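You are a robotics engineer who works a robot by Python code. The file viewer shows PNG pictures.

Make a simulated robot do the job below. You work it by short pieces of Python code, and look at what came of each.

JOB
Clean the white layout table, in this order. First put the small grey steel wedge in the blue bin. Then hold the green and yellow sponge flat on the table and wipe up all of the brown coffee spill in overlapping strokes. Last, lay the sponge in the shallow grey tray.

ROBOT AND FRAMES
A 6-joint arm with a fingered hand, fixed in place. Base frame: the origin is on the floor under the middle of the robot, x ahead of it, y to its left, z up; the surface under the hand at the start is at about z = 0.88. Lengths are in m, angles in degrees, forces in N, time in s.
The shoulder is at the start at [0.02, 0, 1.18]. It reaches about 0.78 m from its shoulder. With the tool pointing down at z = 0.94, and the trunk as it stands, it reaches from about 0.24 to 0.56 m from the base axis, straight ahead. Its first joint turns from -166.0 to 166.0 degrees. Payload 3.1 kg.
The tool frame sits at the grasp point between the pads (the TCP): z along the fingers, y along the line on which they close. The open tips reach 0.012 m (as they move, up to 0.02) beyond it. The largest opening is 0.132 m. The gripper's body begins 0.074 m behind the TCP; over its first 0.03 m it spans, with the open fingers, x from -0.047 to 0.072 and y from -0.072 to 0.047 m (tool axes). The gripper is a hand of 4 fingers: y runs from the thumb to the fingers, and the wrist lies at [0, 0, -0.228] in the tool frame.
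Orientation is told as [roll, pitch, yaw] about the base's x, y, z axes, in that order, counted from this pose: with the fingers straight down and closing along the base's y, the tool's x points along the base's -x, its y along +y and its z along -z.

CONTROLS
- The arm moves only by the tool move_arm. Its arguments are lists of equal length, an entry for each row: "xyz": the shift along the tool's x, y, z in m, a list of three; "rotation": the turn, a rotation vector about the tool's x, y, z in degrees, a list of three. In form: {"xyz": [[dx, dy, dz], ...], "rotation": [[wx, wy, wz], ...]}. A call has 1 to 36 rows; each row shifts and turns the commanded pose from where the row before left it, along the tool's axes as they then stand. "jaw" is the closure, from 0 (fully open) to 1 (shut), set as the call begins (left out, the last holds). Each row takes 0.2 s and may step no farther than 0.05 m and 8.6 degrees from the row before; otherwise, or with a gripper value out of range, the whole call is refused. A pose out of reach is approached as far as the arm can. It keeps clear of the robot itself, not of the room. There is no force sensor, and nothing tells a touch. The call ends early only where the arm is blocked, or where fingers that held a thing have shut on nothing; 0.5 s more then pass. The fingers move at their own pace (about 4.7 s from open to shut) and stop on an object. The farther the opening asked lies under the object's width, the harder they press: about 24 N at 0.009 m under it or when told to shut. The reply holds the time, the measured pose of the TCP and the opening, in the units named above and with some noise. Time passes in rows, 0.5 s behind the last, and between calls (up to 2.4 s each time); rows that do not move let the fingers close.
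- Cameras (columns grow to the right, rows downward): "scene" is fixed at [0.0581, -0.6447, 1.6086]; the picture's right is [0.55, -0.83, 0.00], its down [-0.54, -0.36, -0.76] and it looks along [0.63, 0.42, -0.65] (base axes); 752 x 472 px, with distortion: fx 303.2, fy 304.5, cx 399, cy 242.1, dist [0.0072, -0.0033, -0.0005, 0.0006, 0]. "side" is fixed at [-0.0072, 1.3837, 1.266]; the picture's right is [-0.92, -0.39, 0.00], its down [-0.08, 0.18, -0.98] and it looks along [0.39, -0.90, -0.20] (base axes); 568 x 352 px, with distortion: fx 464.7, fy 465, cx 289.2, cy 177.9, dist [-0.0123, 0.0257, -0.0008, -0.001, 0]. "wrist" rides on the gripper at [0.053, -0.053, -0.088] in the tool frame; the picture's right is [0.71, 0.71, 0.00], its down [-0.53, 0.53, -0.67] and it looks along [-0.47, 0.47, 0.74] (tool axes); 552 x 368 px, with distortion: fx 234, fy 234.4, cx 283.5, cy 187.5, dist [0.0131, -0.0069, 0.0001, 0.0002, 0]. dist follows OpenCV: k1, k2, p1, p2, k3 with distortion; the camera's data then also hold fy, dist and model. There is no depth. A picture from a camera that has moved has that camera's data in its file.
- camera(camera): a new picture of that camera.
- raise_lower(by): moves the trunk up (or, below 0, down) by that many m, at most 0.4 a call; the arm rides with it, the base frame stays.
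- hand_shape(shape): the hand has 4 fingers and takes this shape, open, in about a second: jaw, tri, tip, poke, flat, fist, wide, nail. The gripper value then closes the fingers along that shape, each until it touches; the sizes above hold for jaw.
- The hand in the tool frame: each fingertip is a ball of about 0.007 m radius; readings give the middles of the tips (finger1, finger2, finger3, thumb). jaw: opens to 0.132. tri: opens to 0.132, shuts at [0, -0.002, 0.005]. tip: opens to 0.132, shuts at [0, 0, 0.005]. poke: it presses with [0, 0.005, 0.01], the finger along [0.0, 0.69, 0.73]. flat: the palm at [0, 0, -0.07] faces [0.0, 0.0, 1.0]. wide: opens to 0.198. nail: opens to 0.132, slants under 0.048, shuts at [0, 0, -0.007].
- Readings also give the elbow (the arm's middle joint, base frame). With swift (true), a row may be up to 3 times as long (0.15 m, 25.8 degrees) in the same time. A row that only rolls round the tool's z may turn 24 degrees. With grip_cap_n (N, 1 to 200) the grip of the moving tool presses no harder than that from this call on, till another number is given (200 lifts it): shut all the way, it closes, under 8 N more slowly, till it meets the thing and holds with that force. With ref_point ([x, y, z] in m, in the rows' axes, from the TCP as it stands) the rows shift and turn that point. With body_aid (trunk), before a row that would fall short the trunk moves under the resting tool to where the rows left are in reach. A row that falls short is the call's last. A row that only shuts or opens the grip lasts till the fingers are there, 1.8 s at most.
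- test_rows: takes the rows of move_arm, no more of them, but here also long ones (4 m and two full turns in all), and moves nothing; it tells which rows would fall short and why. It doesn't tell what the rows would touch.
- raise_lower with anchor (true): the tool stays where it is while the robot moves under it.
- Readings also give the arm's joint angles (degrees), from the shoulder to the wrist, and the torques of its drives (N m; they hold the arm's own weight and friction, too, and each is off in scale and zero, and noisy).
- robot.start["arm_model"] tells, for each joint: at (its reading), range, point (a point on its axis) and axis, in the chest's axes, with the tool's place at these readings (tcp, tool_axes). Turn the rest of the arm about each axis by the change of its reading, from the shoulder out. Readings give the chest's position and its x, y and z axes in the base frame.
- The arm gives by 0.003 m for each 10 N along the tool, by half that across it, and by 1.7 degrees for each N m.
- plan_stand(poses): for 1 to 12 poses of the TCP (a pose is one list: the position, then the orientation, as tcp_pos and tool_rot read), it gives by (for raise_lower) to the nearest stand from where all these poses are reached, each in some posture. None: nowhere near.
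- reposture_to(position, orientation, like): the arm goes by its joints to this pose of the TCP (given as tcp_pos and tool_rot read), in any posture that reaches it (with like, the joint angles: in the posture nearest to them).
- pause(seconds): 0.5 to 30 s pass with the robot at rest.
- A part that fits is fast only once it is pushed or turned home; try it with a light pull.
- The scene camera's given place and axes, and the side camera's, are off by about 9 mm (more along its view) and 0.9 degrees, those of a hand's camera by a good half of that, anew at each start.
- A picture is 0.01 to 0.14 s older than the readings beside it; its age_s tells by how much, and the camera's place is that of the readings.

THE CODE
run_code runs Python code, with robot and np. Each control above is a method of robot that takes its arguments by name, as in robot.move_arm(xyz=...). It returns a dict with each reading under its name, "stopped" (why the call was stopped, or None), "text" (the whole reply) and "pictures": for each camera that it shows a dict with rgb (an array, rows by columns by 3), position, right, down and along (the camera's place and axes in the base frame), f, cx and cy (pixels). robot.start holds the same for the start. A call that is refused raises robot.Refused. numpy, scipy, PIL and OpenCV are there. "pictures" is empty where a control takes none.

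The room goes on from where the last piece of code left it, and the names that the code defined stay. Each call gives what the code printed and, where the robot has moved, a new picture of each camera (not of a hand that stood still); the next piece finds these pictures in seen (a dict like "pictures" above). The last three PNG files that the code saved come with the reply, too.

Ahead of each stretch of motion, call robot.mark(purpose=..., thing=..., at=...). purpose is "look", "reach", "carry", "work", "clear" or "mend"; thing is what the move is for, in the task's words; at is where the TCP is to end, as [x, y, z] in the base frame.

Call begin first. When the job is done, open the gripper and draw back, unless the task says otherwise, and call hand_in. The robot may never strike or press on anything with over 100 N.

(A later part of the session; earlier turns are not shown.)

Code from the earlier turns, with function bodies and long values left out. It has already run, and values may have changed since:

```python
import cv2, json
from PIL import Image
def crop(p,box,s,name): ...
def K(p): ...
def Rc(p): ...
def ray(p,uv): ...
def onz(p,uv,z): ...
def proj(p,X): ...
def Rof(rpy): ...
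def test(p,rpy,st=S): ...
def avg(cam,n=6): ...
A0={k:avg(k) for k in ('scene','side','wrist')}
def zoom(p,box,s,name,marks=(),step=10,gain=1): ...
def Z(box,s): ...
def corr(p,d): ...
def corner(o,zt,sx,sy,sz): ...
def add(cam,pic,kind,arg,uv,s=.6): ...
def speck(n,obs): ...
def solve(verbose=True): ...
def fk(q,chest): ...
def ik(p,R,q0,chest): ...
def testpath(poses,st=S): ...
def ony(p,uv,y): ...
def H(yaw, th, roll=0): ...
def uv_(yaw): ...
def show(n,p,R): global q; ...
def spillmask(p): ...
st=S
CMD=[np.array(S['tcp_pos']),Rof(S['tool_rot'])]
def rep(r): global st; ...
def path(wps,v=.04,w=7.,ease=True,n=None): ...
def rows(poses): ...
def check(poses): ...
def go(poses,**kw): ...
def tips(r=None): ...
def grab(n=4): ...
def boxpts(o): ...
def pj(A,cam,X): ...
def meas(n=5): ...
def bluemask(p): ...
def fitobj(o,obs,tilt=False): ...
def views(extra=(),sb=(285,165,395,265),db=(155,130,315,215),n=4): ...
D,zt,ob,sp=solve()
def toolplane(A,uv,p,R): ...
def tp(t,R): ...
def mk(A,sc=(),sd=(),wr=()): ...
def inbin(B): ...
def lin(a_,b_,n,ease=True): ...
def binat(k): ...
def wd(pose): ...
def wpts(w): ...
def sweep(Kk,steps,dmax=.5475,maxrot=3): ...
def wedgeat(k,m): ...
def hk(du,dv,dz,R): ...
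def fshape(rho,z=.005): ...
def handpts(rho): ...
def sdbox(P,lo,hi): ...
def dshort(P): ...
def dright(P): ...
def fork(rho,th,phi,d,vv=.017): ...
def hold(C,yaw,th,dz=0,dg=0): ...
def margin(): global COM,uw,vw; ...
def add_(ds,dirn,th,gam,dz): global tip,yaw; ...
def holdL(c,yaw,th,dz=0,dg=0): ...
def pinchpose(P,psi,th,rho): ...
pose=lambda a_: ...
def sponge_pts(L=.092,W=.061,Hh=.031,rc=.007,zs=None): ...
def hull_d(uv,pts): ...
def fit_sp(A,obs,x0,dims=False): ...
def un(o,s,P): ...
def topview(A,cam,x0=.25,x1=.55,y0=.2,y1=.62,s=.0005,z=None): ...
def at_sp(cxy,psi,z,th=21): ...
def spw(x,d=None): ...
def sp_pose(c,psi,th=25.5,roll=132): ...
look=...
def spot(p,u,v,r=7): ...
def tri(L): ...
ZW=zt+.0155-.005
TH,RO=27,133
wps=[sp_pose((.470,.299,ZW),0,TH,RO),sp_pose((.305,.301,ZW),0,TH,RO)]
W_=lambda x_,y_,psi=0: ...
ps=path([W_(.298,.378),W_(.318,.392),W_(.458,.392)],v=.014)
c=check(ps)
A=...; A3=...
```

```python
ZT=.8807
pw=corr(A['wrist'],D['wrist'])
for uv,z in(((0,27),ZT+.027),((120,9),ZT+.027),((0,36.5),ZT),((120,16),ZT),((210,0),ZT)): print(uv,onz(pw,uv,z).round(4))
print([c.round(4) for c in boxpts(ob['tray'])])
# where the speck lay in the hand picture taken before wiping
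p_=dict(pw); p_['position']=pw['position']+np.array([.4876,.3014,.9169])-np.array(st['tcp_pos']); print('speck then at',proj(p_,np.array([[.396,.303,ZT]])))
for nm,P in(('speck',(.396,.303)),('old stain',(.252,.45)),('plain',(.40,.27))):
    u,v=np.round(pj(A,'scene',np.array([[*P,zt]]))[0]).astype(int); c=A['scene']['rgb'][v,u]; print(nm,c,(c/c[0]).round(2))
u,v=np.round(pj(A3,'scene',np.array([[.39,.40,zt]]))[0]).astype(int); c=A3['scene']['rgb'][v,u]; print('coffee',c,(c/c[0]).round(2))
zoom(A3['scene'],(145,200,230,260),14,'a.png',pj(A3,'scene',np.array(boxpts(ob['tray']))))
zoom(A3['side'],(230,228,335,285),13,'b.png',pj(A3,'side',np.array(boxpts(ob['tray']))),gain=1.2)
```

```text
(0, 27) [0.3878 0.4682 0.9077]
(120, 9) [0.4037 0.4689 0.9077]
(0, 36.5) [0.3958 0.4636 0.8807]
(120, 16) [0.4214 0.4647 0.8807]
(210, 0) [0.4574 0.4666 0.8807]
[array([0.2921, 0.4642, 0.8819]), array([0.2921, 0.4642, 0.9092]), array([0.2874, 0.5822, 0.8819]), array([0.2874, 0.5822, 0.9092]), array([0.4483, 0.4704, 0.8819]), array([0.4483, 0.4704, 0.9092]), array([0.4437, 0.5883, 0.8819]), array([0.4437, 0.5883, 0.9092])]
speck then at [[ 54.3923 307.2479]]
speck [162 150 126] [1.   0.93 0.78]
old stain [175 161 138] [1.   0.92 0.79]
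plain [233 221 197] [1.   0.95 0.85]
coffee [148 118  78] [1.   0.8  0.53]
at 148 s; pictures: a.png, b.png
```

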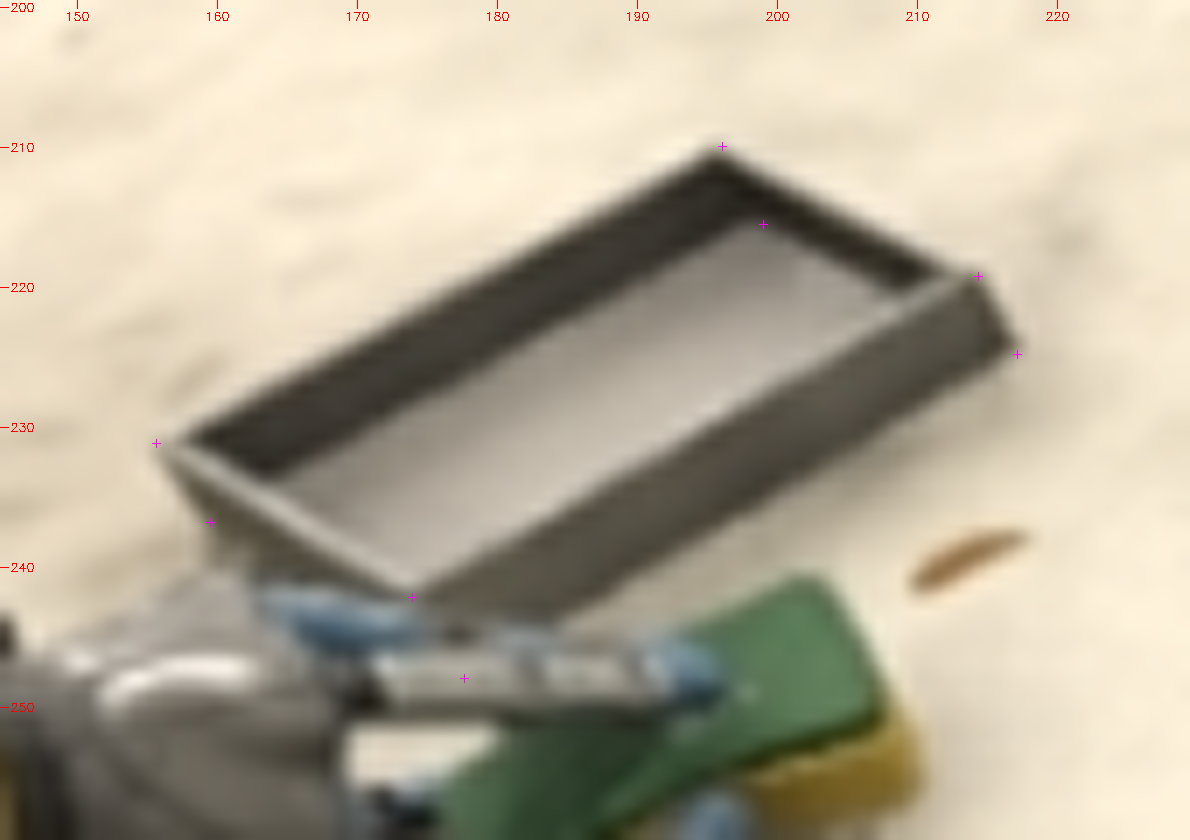

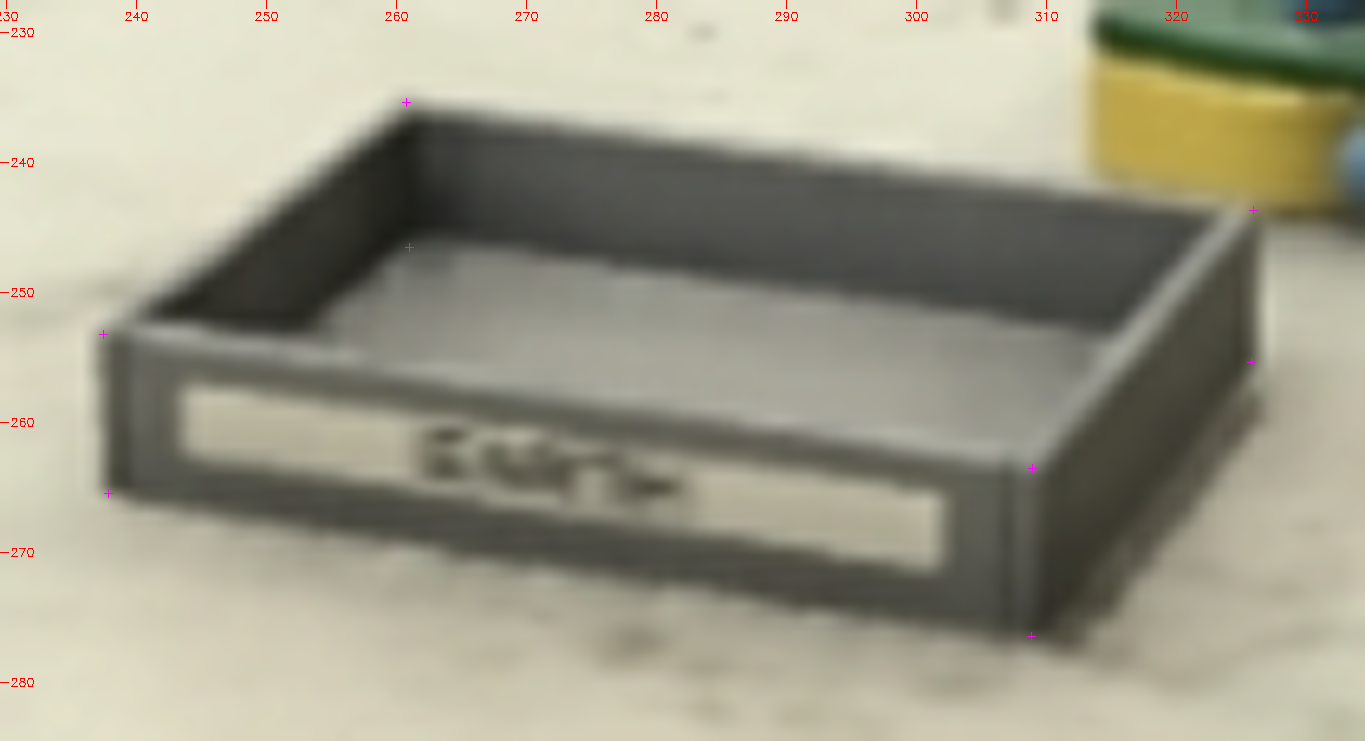

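```python
pa=sp_pose((.374,.5215,ZW+.040),10,27.5,134)
robot.mark(purpose='carry',thing='sponge',at=sp_pose((.374,.5215,ZW+.007),10,27.5,134)[0].tolist())
r=robot.raise_lower(by=.055); CMD[0]=CMD[0]+[0,0,.055]; rep(r)
ps=path([sp_pose((.385,.508,ZW+.052),9,27.5,134),pa],v=.028)
c=check(ps); print(len(ps),c)
ch=np.array(st['chest position']); q=np.array(st['joint angles'])
for i,(p,R) in enumerate(ps): show(i,p.round(4),R)
if c.startswith('every') and abs(st['tcp_pos'][2]-CMD[0][2])<.005:
    r=go(ps); A=look()
    Image.fromarray(topview(A,'scene',.22,.58,.2,.6)).save('a.png')
```

```text
t 149.2 stop None tcp [0.4597, 0.396, 0.971] err [ 0.0009 -0.0003  0.0013] [ 0.3  0.3 -0.1] gap 0.0346 
  q [-58.9, 38.0, 0.0, 73.6, -71.4, 53.3, 141.1] tq [0.71, -15.14, 1.05, -4.27, -0.75, -0.02, -0.05] chest [0.002, 0.0012, 0.9485] 
  tips [[0.0052, 0.0001, 0.0089], [0.0011, 0.0045, 0.0104], [-0.0331, 0.0004, 0.0053], [0.001, -0.0339, 0.0042]]
7 every row is in reach
0 [0.4516 0.4096 0.9697] d 0.483 [-61.  40.   0.  71. -71.  55. 141.] 0.0
1 [0.4373 0.4345 0.9696] d 0.493 [-63.  43.   0.  67. -69.  56. 139.] 0.0
2 [0.4231 0.4575 0.9692] d 0.502 [-66.  45.   0.  62. -68.  57. 137.] 0.0
3 [0.4091 0.4789 0.9686] d 0.510 [-68.  48.   0.  57. -67.  58. 135.] 0.0
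4 [0.3951 0.4989 0.9677] d 0.518 [-70.  50.   0.  53. -66.  59. 133.] 0.0
5 [0.3812 0.5174 0.964 ] d 0.525 [-72.  53.   0.  48. -65.  60. 131.] 0.0
6 [0.3743 0.5256 0.9548] d 0.527 [-73.  55.   0.  47. -65.  61. 132.] 0.0
t 151.0 stop None tcp [0.3766, 0.5258, 0.9585] err [0.0023 0.0002 0.0037] [ 0.5 -0.1 -0.1] gap 0.0346 
  q [-72.3, 53.6, 0.0, 48.1, -65.2, 60.0, 132.5] tq [0.64, -17.3, 1.07, -3.87, -1.0, -0.34, 0.05] chest [0.0017, 0.0015, 0.9485] 
  tips [[0.0052, 0.0001, 0.0089], [0.0011, 0.0045, 0.0104], [-0.0331, 0.0004, 0.0053], [0.001, -0.0339, 0.0042]]
sponge [0.3764 0.5219 0.9361] [2.9 1.2 0.2] tips z [0.0758 0.0753 0.0538 0.0538]
at 151 s; pictures: scene, wrist, side, b.png, c.png, a.png
```

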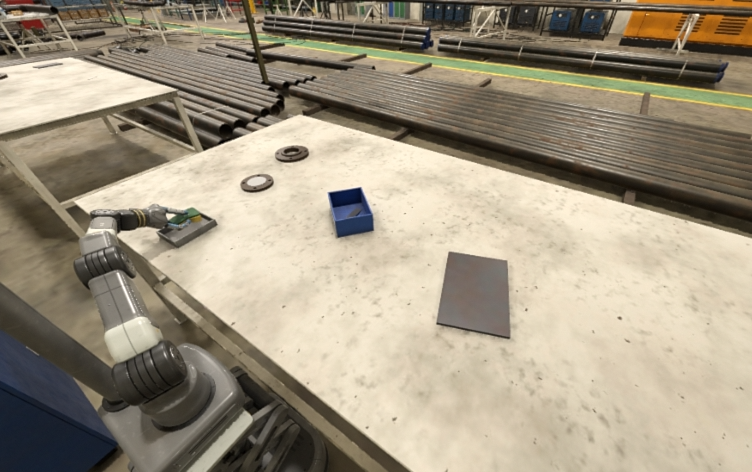

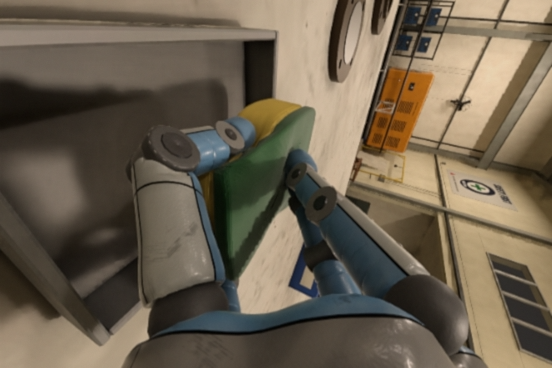

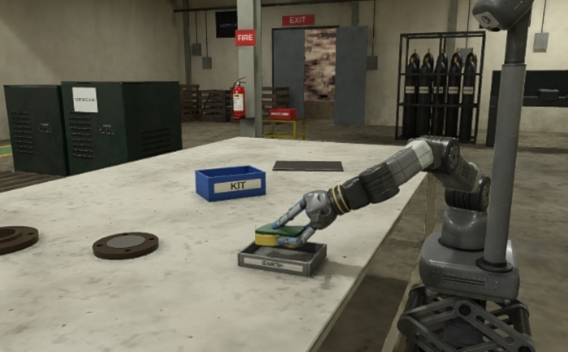

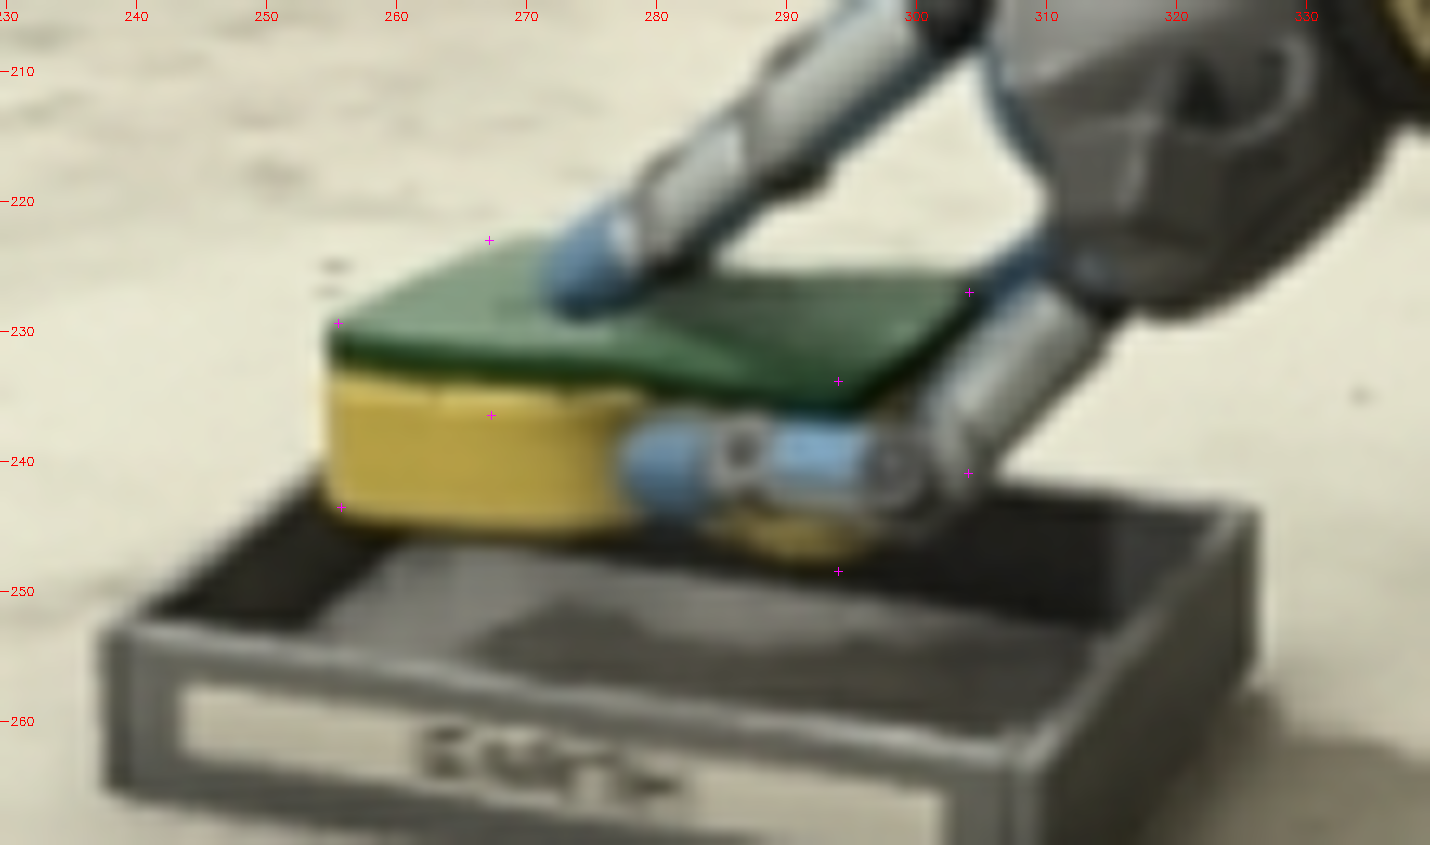

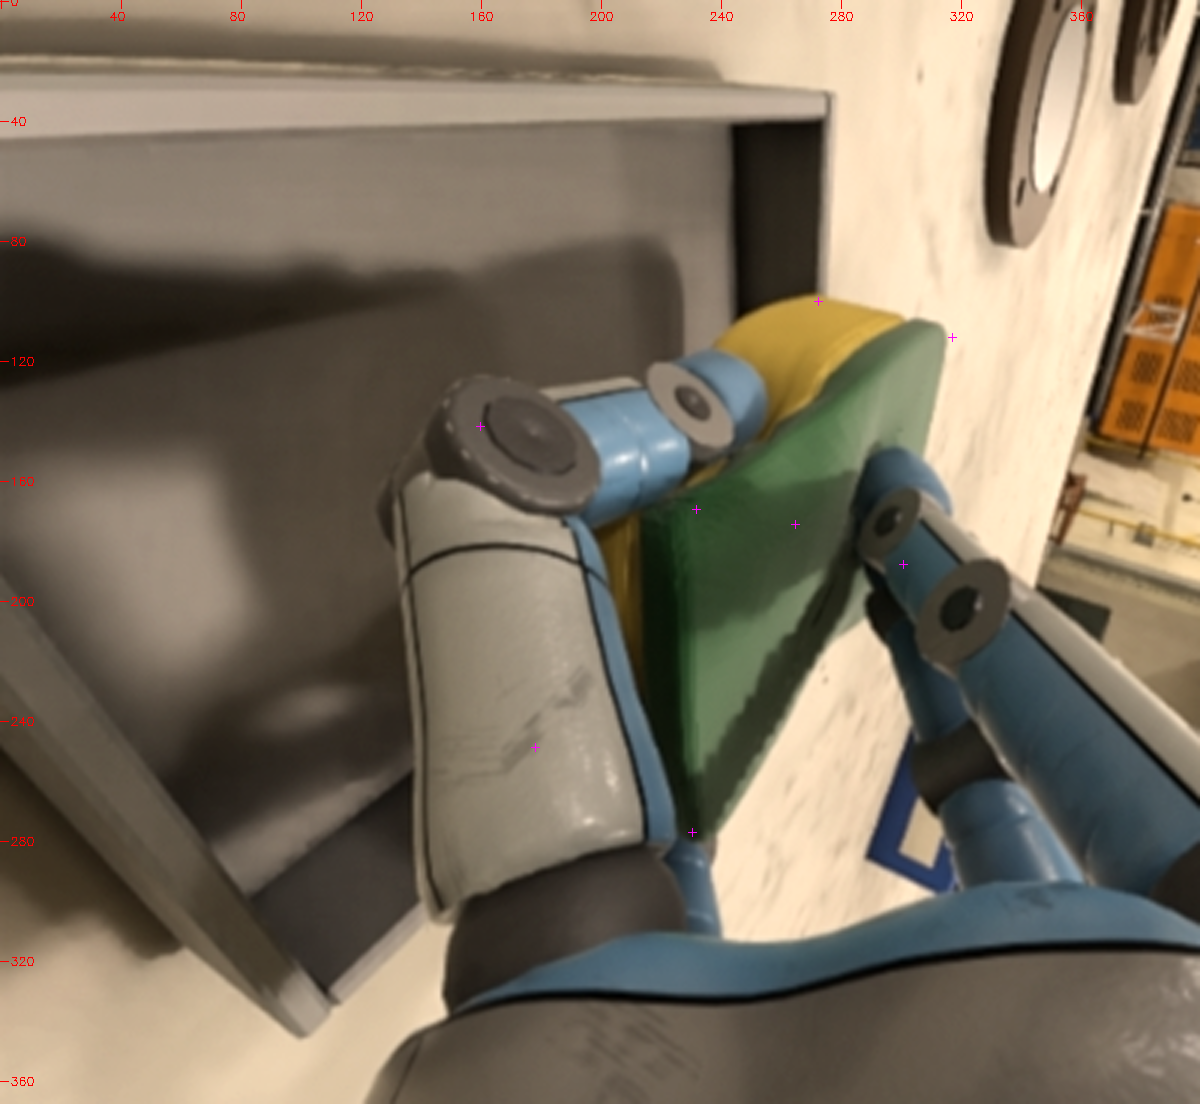

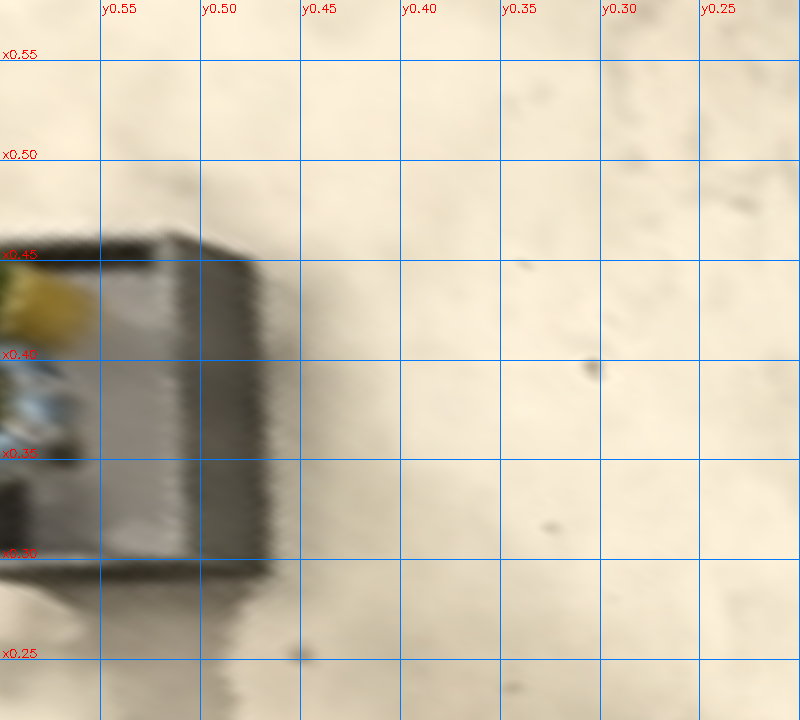

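```python
pw=corr(A['wrist'],D['wrist'])
for nm,uv in(('far-left outer',(277.5,30.5)),('left outer',(0,29)),('left inner',(0,46)),('left inner',(240,40)),('near-right outer',(101,345)),('near-right inner',(107,328)),('far inner',(273,60)),('rear inner',(0,193))):
    print(nm,onz(pw,uv,zt+.027).round(4))
for z in(.0,.003,.006): print('floor corners',z,onz(pw,(243,41),zt+z).round(4),onz(pw,(82,297),zt+z).round(4))
T=ob['tray']; cT,sT=np.cos(T[2]),np.sin(T[2]); MT=np.array([[cT,-sT,0],[sT,cT,0],[0,0,1]])
def tray_clear(P,r):
    L=(P-[T[0],T[1],zt])@MT; out=[]
    for c,h in(((0,T[4]/2-.002,.0135),(T[3]/2,.002,.0135)),((0,-T[4]/2+.002,.0135),(T[3]/2,.002,.0135)),((-T[3]/2+.002,0,.0135),(.002,T[4]/2,.0135)),((T[3]/2-.002,0,.0135),(.002,T[4]/2,.0135)),((0,0,0),(T[3]/2,T[4]/2,.003))):
        d=np.abs(L-c)-h; out.append((np.linalg.norm(np.maximum(d,0),axis=1)+np.minimum(d.max(1),0)-r).min())
    return (np.array(out)*1000).round(1)
rad=np.r_[np.linspace(.011,.0115,15),np.linspace(.0115,.0085,15),np.linspace(.0085,.007,15)]
def pinch2(P,psi,th,rho,roll=135):
    R=H(psi,th,roll); return (np.array(P)-R@np.array([-rho/2,-rho/2,.005]),R)
print('pinch centre now',tips()[2:].mean(0))
for rho,th,h in((.034,27.5,.0175),(.045,30,.018),(.053,32,.019),(.06,34,.021)):
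    p,R=pinch2((.372,.5275,zt+h),10,th,rho); F=handpts(rho)
    print(rho,th,p.round(4),'L,R,rear,far,floor',tray_clear(p+np.concatenate(F[2:])@R.T,np.r_[rad,rad]),'d',np.linalg.norm(p-.228*R[:,2]-np.array(st['chest position'])-[.0194,-.002,0]).round(3))
```

```text
far-left outer [0.4442 0.5892 0.9089]
left outer [0.308  0.5823 0.9089]
left inner [0.3067 0.5789 0.9089]
left inner [0.4018 0.5827 0.9089]
near-right outer [0.2928 0.4626 0.9089]
near-right inner [0.2974 0.4692 0.9089]
far inner [0.4403 0.5722 0.9089]
rear inner [0.2932 0.5454 0.9089]
floor corners 0.0 [0.4438 0.5809 0.8819] [0.3012 0.4665 0.8819]
floor corners 0.003 [0.4394 0.5811 0.8849] [0.3007 0.4697 0.8849]
floor corners 0.006 [0.4351 0.5812 0.8879] [0.3001 0.4728 0.8879]
pinch centre now [0.3702 0.5249 0.9357]
0.034 27.5 [0.3786 0.5287 0.9231] L,R,rear,far,floor [10.1  0.7 10.1 59.8  6. ] d 0.525
0.045 30 [0.3834 0.5295 0.93  ] L,R,rear,far,floor [ 7.4 -1.5 17.1 58.7  8. ] d 0.532
0.053 32 [0.3874 0.5302 0.9354] L,R,rear,far,floor [ 6.3  1.  22.  58.   9. ] d 0.538
0.06 34 [0.3913 0.5309 0.9409] L,R,rear,far,floor [ 3.6  1.4 27.3 57.3 11. ] d 0.545
at 151 s; pictures: none, as the robot has not moved
```

```python
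ps=path([pinch2((.3675,.5300,zt+.036),10,27.5,.034,134),pinch2((.367,.5305,zt+.0145),10,27.5,.034,134)],v=.008)
c=check(ps); print(len(ps),c)
if c.startswith('every'):
    robot.mark(purpose='carry',thing='sponge',at=ps[-1][0].tolist())
    r=go(ps); print('pinch',tips()[2:].mean(0)-[0,0,zt])
    if not r['stopped']:
        ps=path([pinch2((.367,.5305,zt+.016),10,28,.040,134.5)],n=4)
        robot.mark(purpose='clear',thing='sponge',at=ps[-1][0].tolist())
        r=go(ps,jaw=.5); print('pinch',tips()[2:].mean(0)-[0,0,zt])
    A=look()
```

```text
6 every row is in reach
t 152.5 stop None tcp [0.3744, 0.5313, 0.9215] err [ 0.0009 -0.0008  0.0014] [ 0.4 -0.2 -0.1] gap 0.0346 
  q [-72.6, 57.1, 0.0, 48.7, -67.5, 58.6, 137.2] tq [0.69, -16.2, 1.04, -3.91, -0.97, -0.25, 0.03] chest [0.0017, 0.0015, 0.9485] 
  tips [[0.0052, 0.0001, 0.0089], [0.0011, 0.0045, 0.0104], [-0.0331, 0.0004, 0.0053], [0.001, -0.0339, 0.0042]]
pinch [0.3681 0.5304 0.0168]
t 153.8 stop None tcp [0.3778, 0.5327, 0.9275] err [0.0021 0.0004 0.0022] [0.1 0.1 0.3] gap 0.0637 
  q [-72.2, 57.3, 0.0, 46.9, -65.7, 58.8, 134.9] tq [0.59, -16.74, 1.07, -4.12, -0.96, -0.19, 0.01] chest [0.0017, 0.0015, 0.9485] 
  tips [[0.0322, -0.0002, 0.0043], [0.0005, 0.0309, 0.0043], [-0.0419, -0.0003, 0.0046], [-0.0006, -0.0404, 0.0055]]
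pinch [0.3687 0.5302 0.0172]
sponge [0.3773 0.5288 0.9051] [2.9 1.9 0.3] tips z [0.0634 0.0633 0.0172 0.0172]
at 154 s; pictures: scene, wrist, side, a.png, b.png, c.png
```

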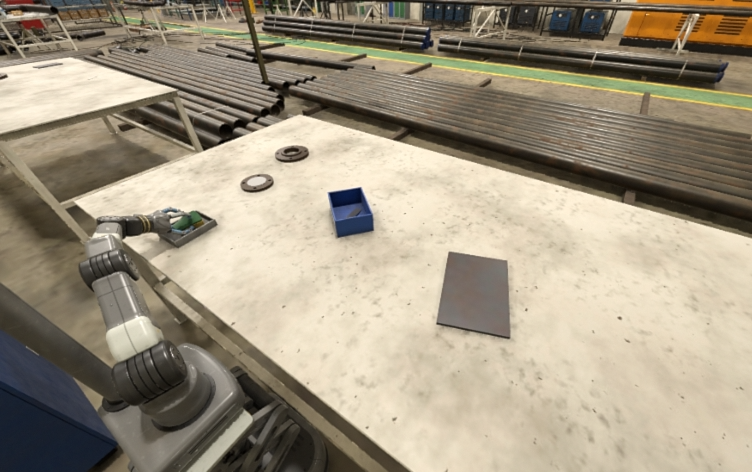

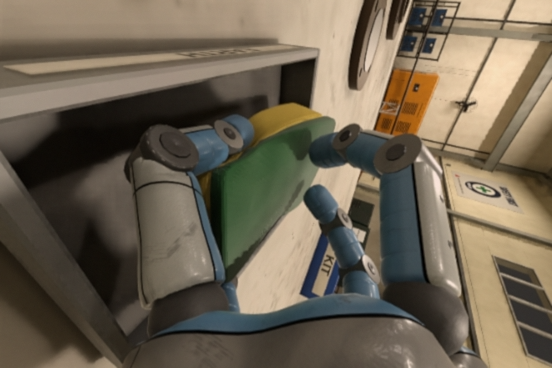

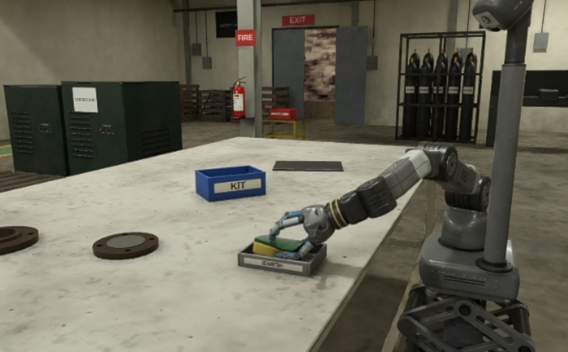

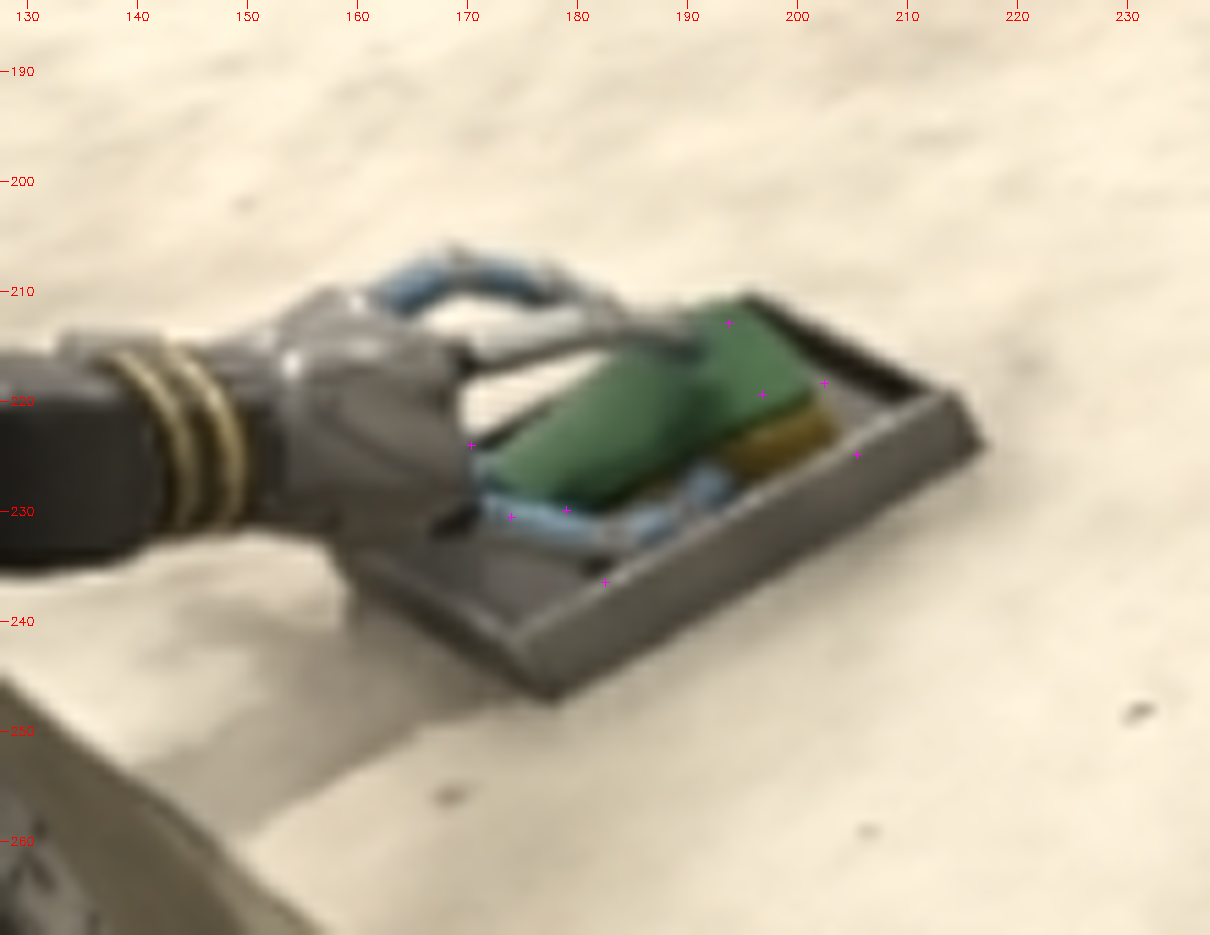

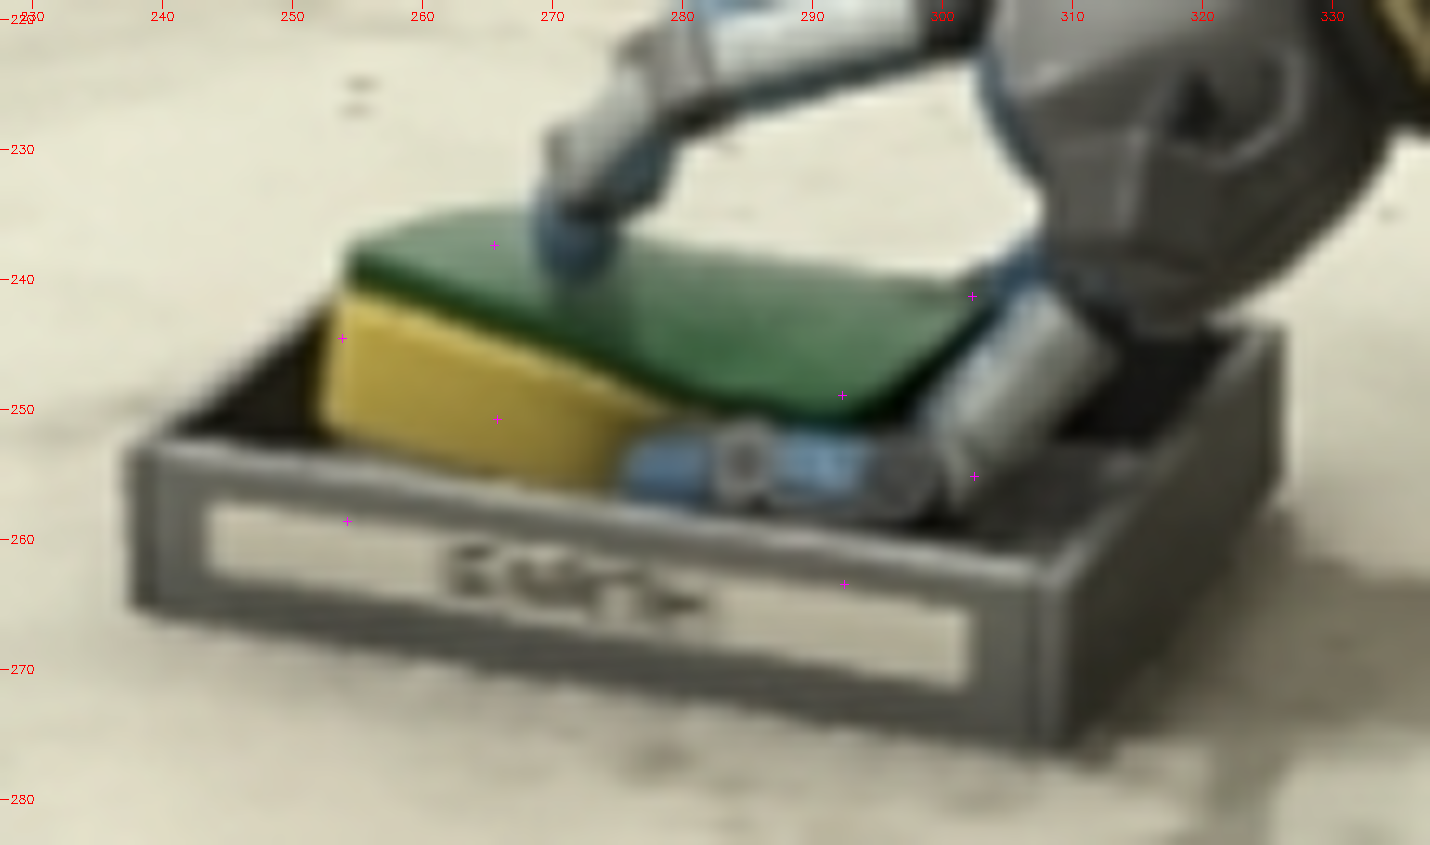

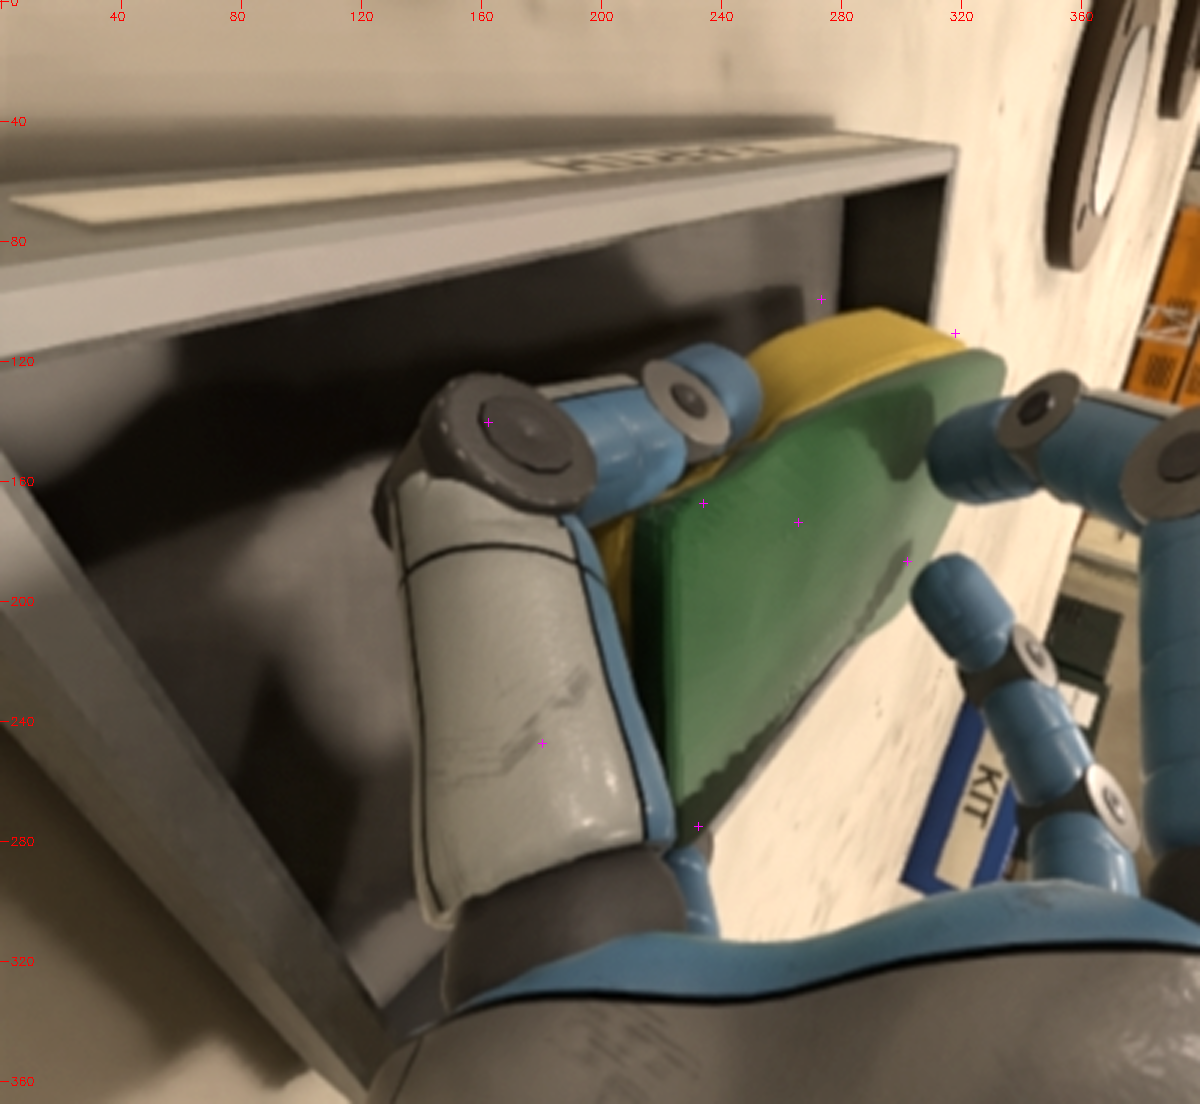

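```python
pz=pinch2((.366,.5295,zt+.0185),10,30,.062,135)
print(tray_clear(pz[0]+[.002,0,.002]+np.concatenate(handpts(.062)[2:])@pz[1].T,np.r_[rad,rad]))
ps=path([pz],n=4,ease=False)+[pz]*2
c=check(ps); print(len(ps),c)
if c.startswith('every'):
    robot.mark(purpose='clear',thing='sponge',at=pz[0].tolist())
    r=go(ps,jaw=.17); print('pinch',tips()[2:].mean(0)-[0,0,zt])
    A=look()
```

```text
[ 0.6  2.4 22.1 61.  10.5]
6 every row is in reach
t 155.5 stop None tcp [0.3841, 0.532, 0.9447] err [ 0.0008 -0.0006  0.0038] [ 0.4 -0.2 -0.2] gap 0.1099 
  q [-71.2, 58.0, 0.0, 40.7, -60.8, 60.7, 128.5] tq [0.48, -16.79, 1.07, -3.91, -0.94, -0.31, 0.03] chest [0.0017, 0.0015, 0.9485] 
  tips [[0.0612, 0.0, 0.0052], [-0.0002, 0.0615, 0.0061], [-0.061, 0.0007, 0.0043], [-0.0003, -0.063, 0.0046]]
pinch [0.3665 0.5296 0.0226]
sponge [0.3828 0.5283 0.9223] [ 3.3  3.7 -0.4] tips z [0.098  0.0971 0.0233 0.0219]
at 156 s; pictures: scene, wrist, side, a.png, b.png, c.png
```

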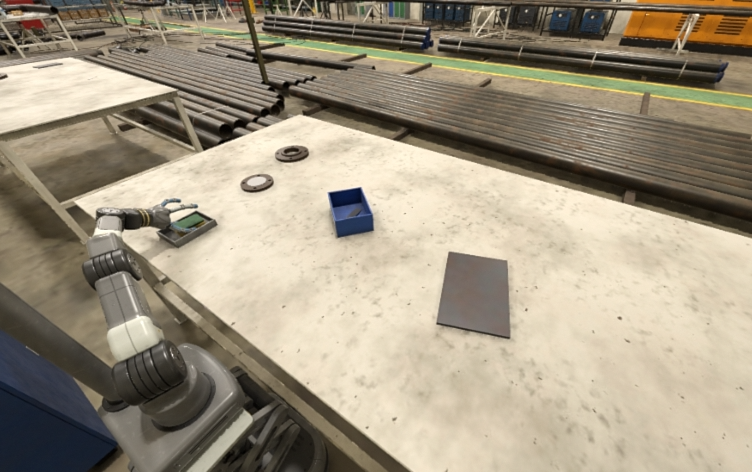

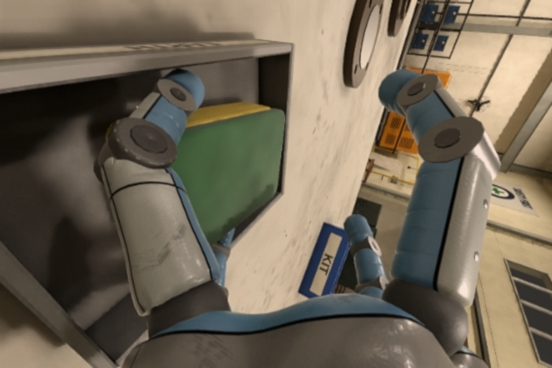

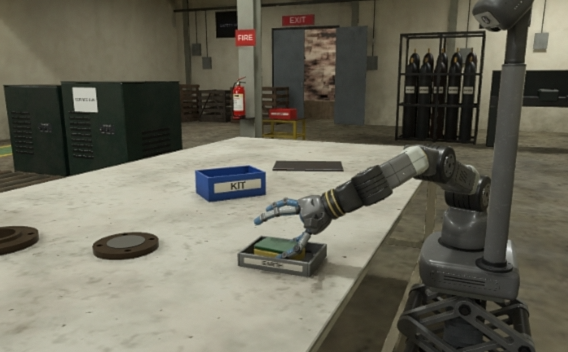

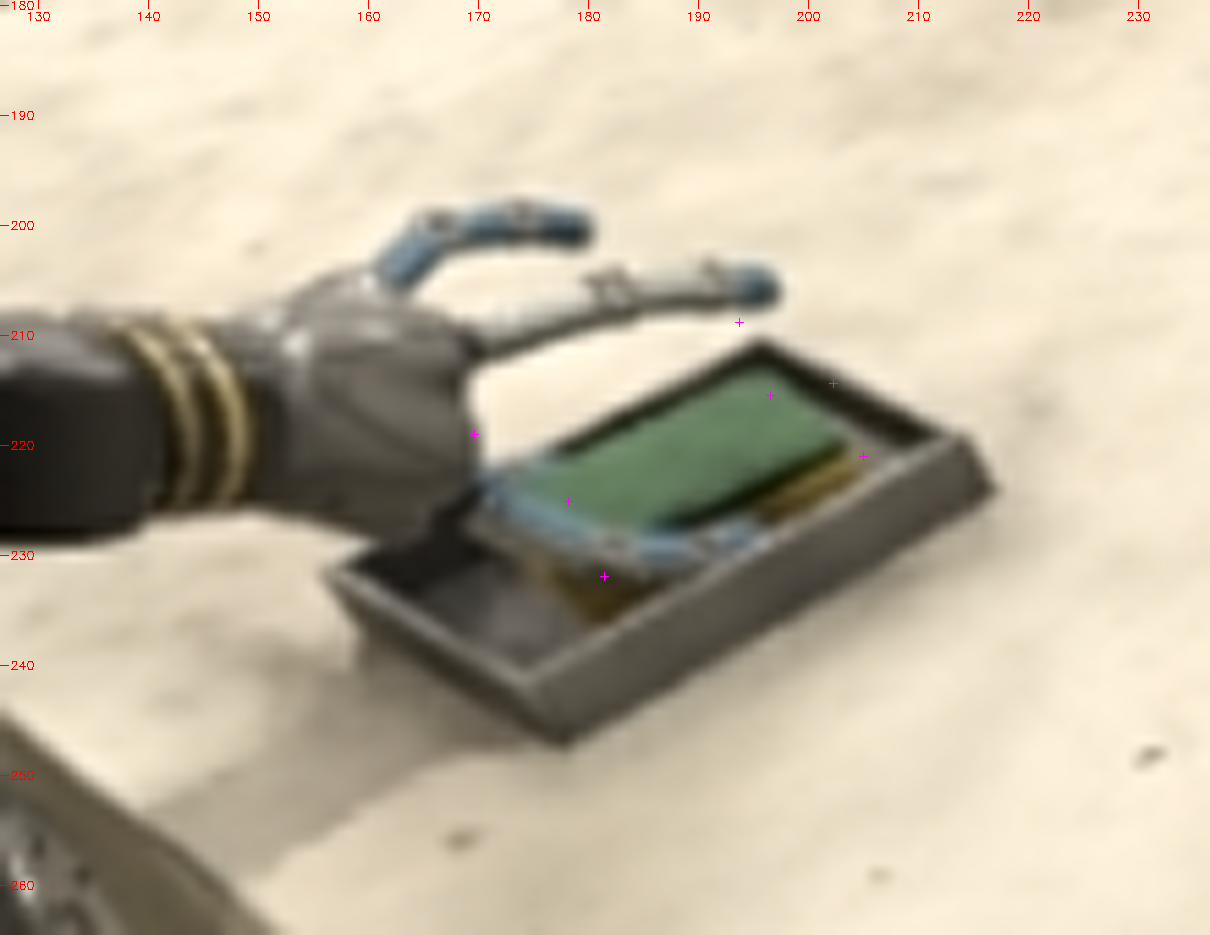

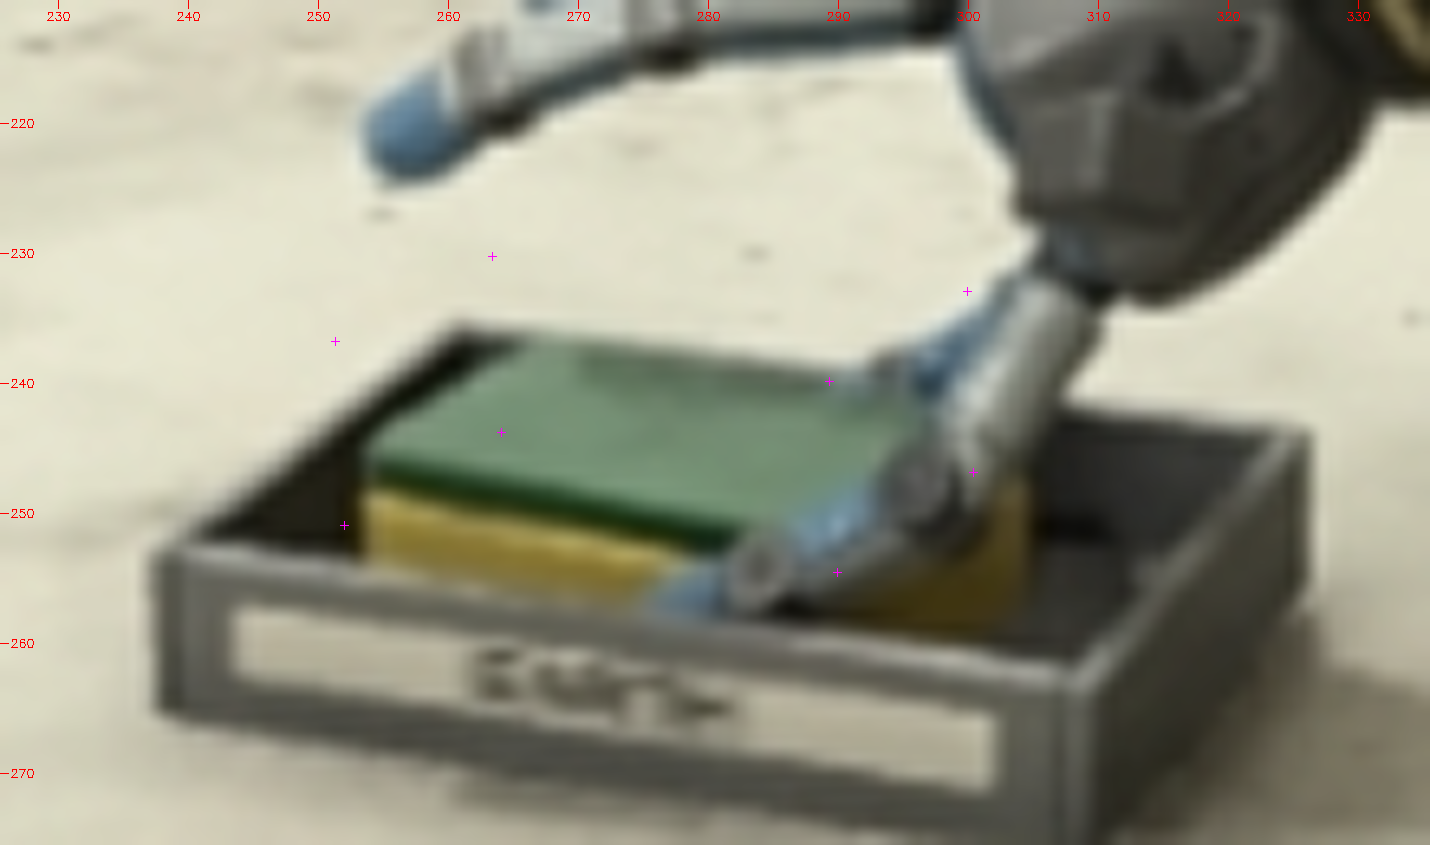

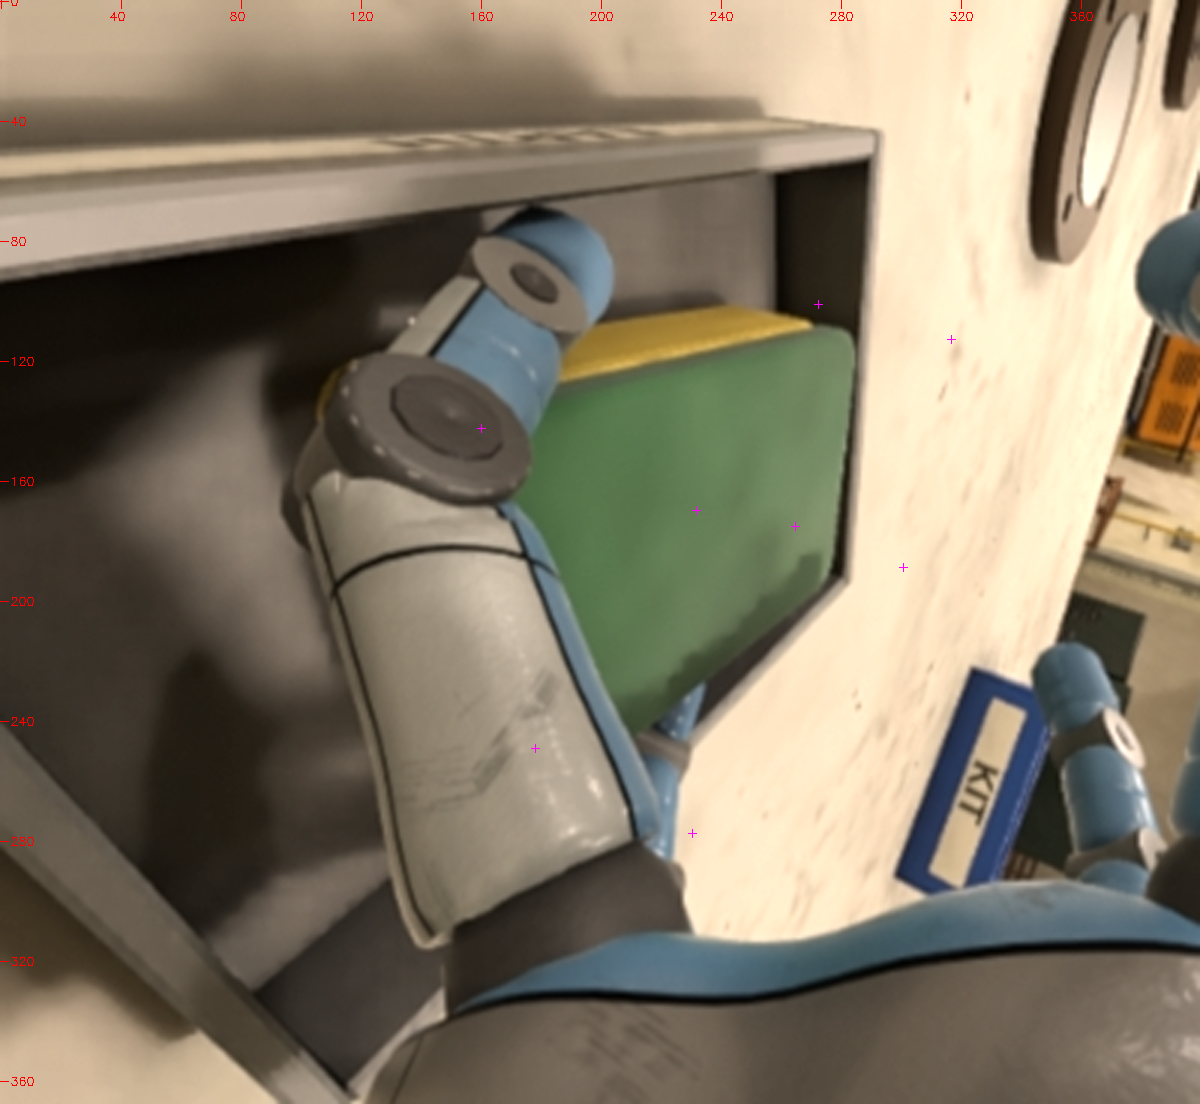

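```python
pend=CMD[0]+np.array([-.015,-.05,.20])
robot.mark(purpose='clear',thing='sponge',at=pend.tolist())
r=robot.raise_lower(by=.17); CMD[0]=CMD[0]+[0,0,.17]; rep(r)
ps=path([(pend,CMD[1])],v=.022); c=check(ps); print(len(ps),c)
if c.startswith('every') and not r['stopped']: r=go(ps,jaw=0)
A=grab(6)
def crop(a,cam,b,s): return cv2.resize(np.clip(a[cam]['rgb'][b[1]:b[3],b[0]:b[2]],0,255).astype(np.uint8),None,fx=s,fy=s,interpolation=cv2.INTER_CUBIC)
Image.fromarray(np.concatenate([crop(a,'scene',(140,135,400,275),5) for a in(A0,A)])).save('a.png')
Image.fromarray(np.concatenate([crop(a,'side',(80,150,370,290),5) for a in(A0,A)])).save('b.png')
Image.fromarray(np.concatenate([topview(A,c_,.22,.58,.2,.6) for c_ in('scene','side')],1)).save('c.png')
```

```text
t 158.2 stop None tcp [0.3855, 0.5322, 1.1137] err [ 0.0022 -0.0004  0.0028] [ 0.4 -0.3 -0.3] gap 0.11 
  q [-71.2, 58.2, 0.0, 40.5, -60.8, 60.7, 128.4] tq [0.5, -17.52, 1.06, -4.22, -0.73, -0.18, -0.05] chest [0.001, 0.0033, 1.1184] 
  tips [[0.0612, 0.0, 0.0052], [-0.0002, 0.0615, 0.0061], [-0.061, 0.0007, 0.0043], [-0.0001, -0.0616, 0.0056]]
4 every row is in reach
t 159.4 stop None tcp [0.3699, 0.4833, 1.1445] err [0.0016 0.0007 0.0036] [0.1 0.  0.1] gap 0.1316 
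  q [-70.8, 40.2, 0.0, 67.0, -65.0, 56.3, 136.8] tq [0.6, -14.11, 1.07, -4.12, -0.72, -0.05, -0.04] chest [0.0005, 0.0027, 1.1198] 
  tips [[0.0723, -0.0002, 0.0052], [0.0, 0.0741, 0.005], [-0.073, 0.0004, 0.0048], [0.0003, -0.0729, 0.0064]]
at 159 s; pictures: scene, wrist, side, a.png, b.png, c.png
```

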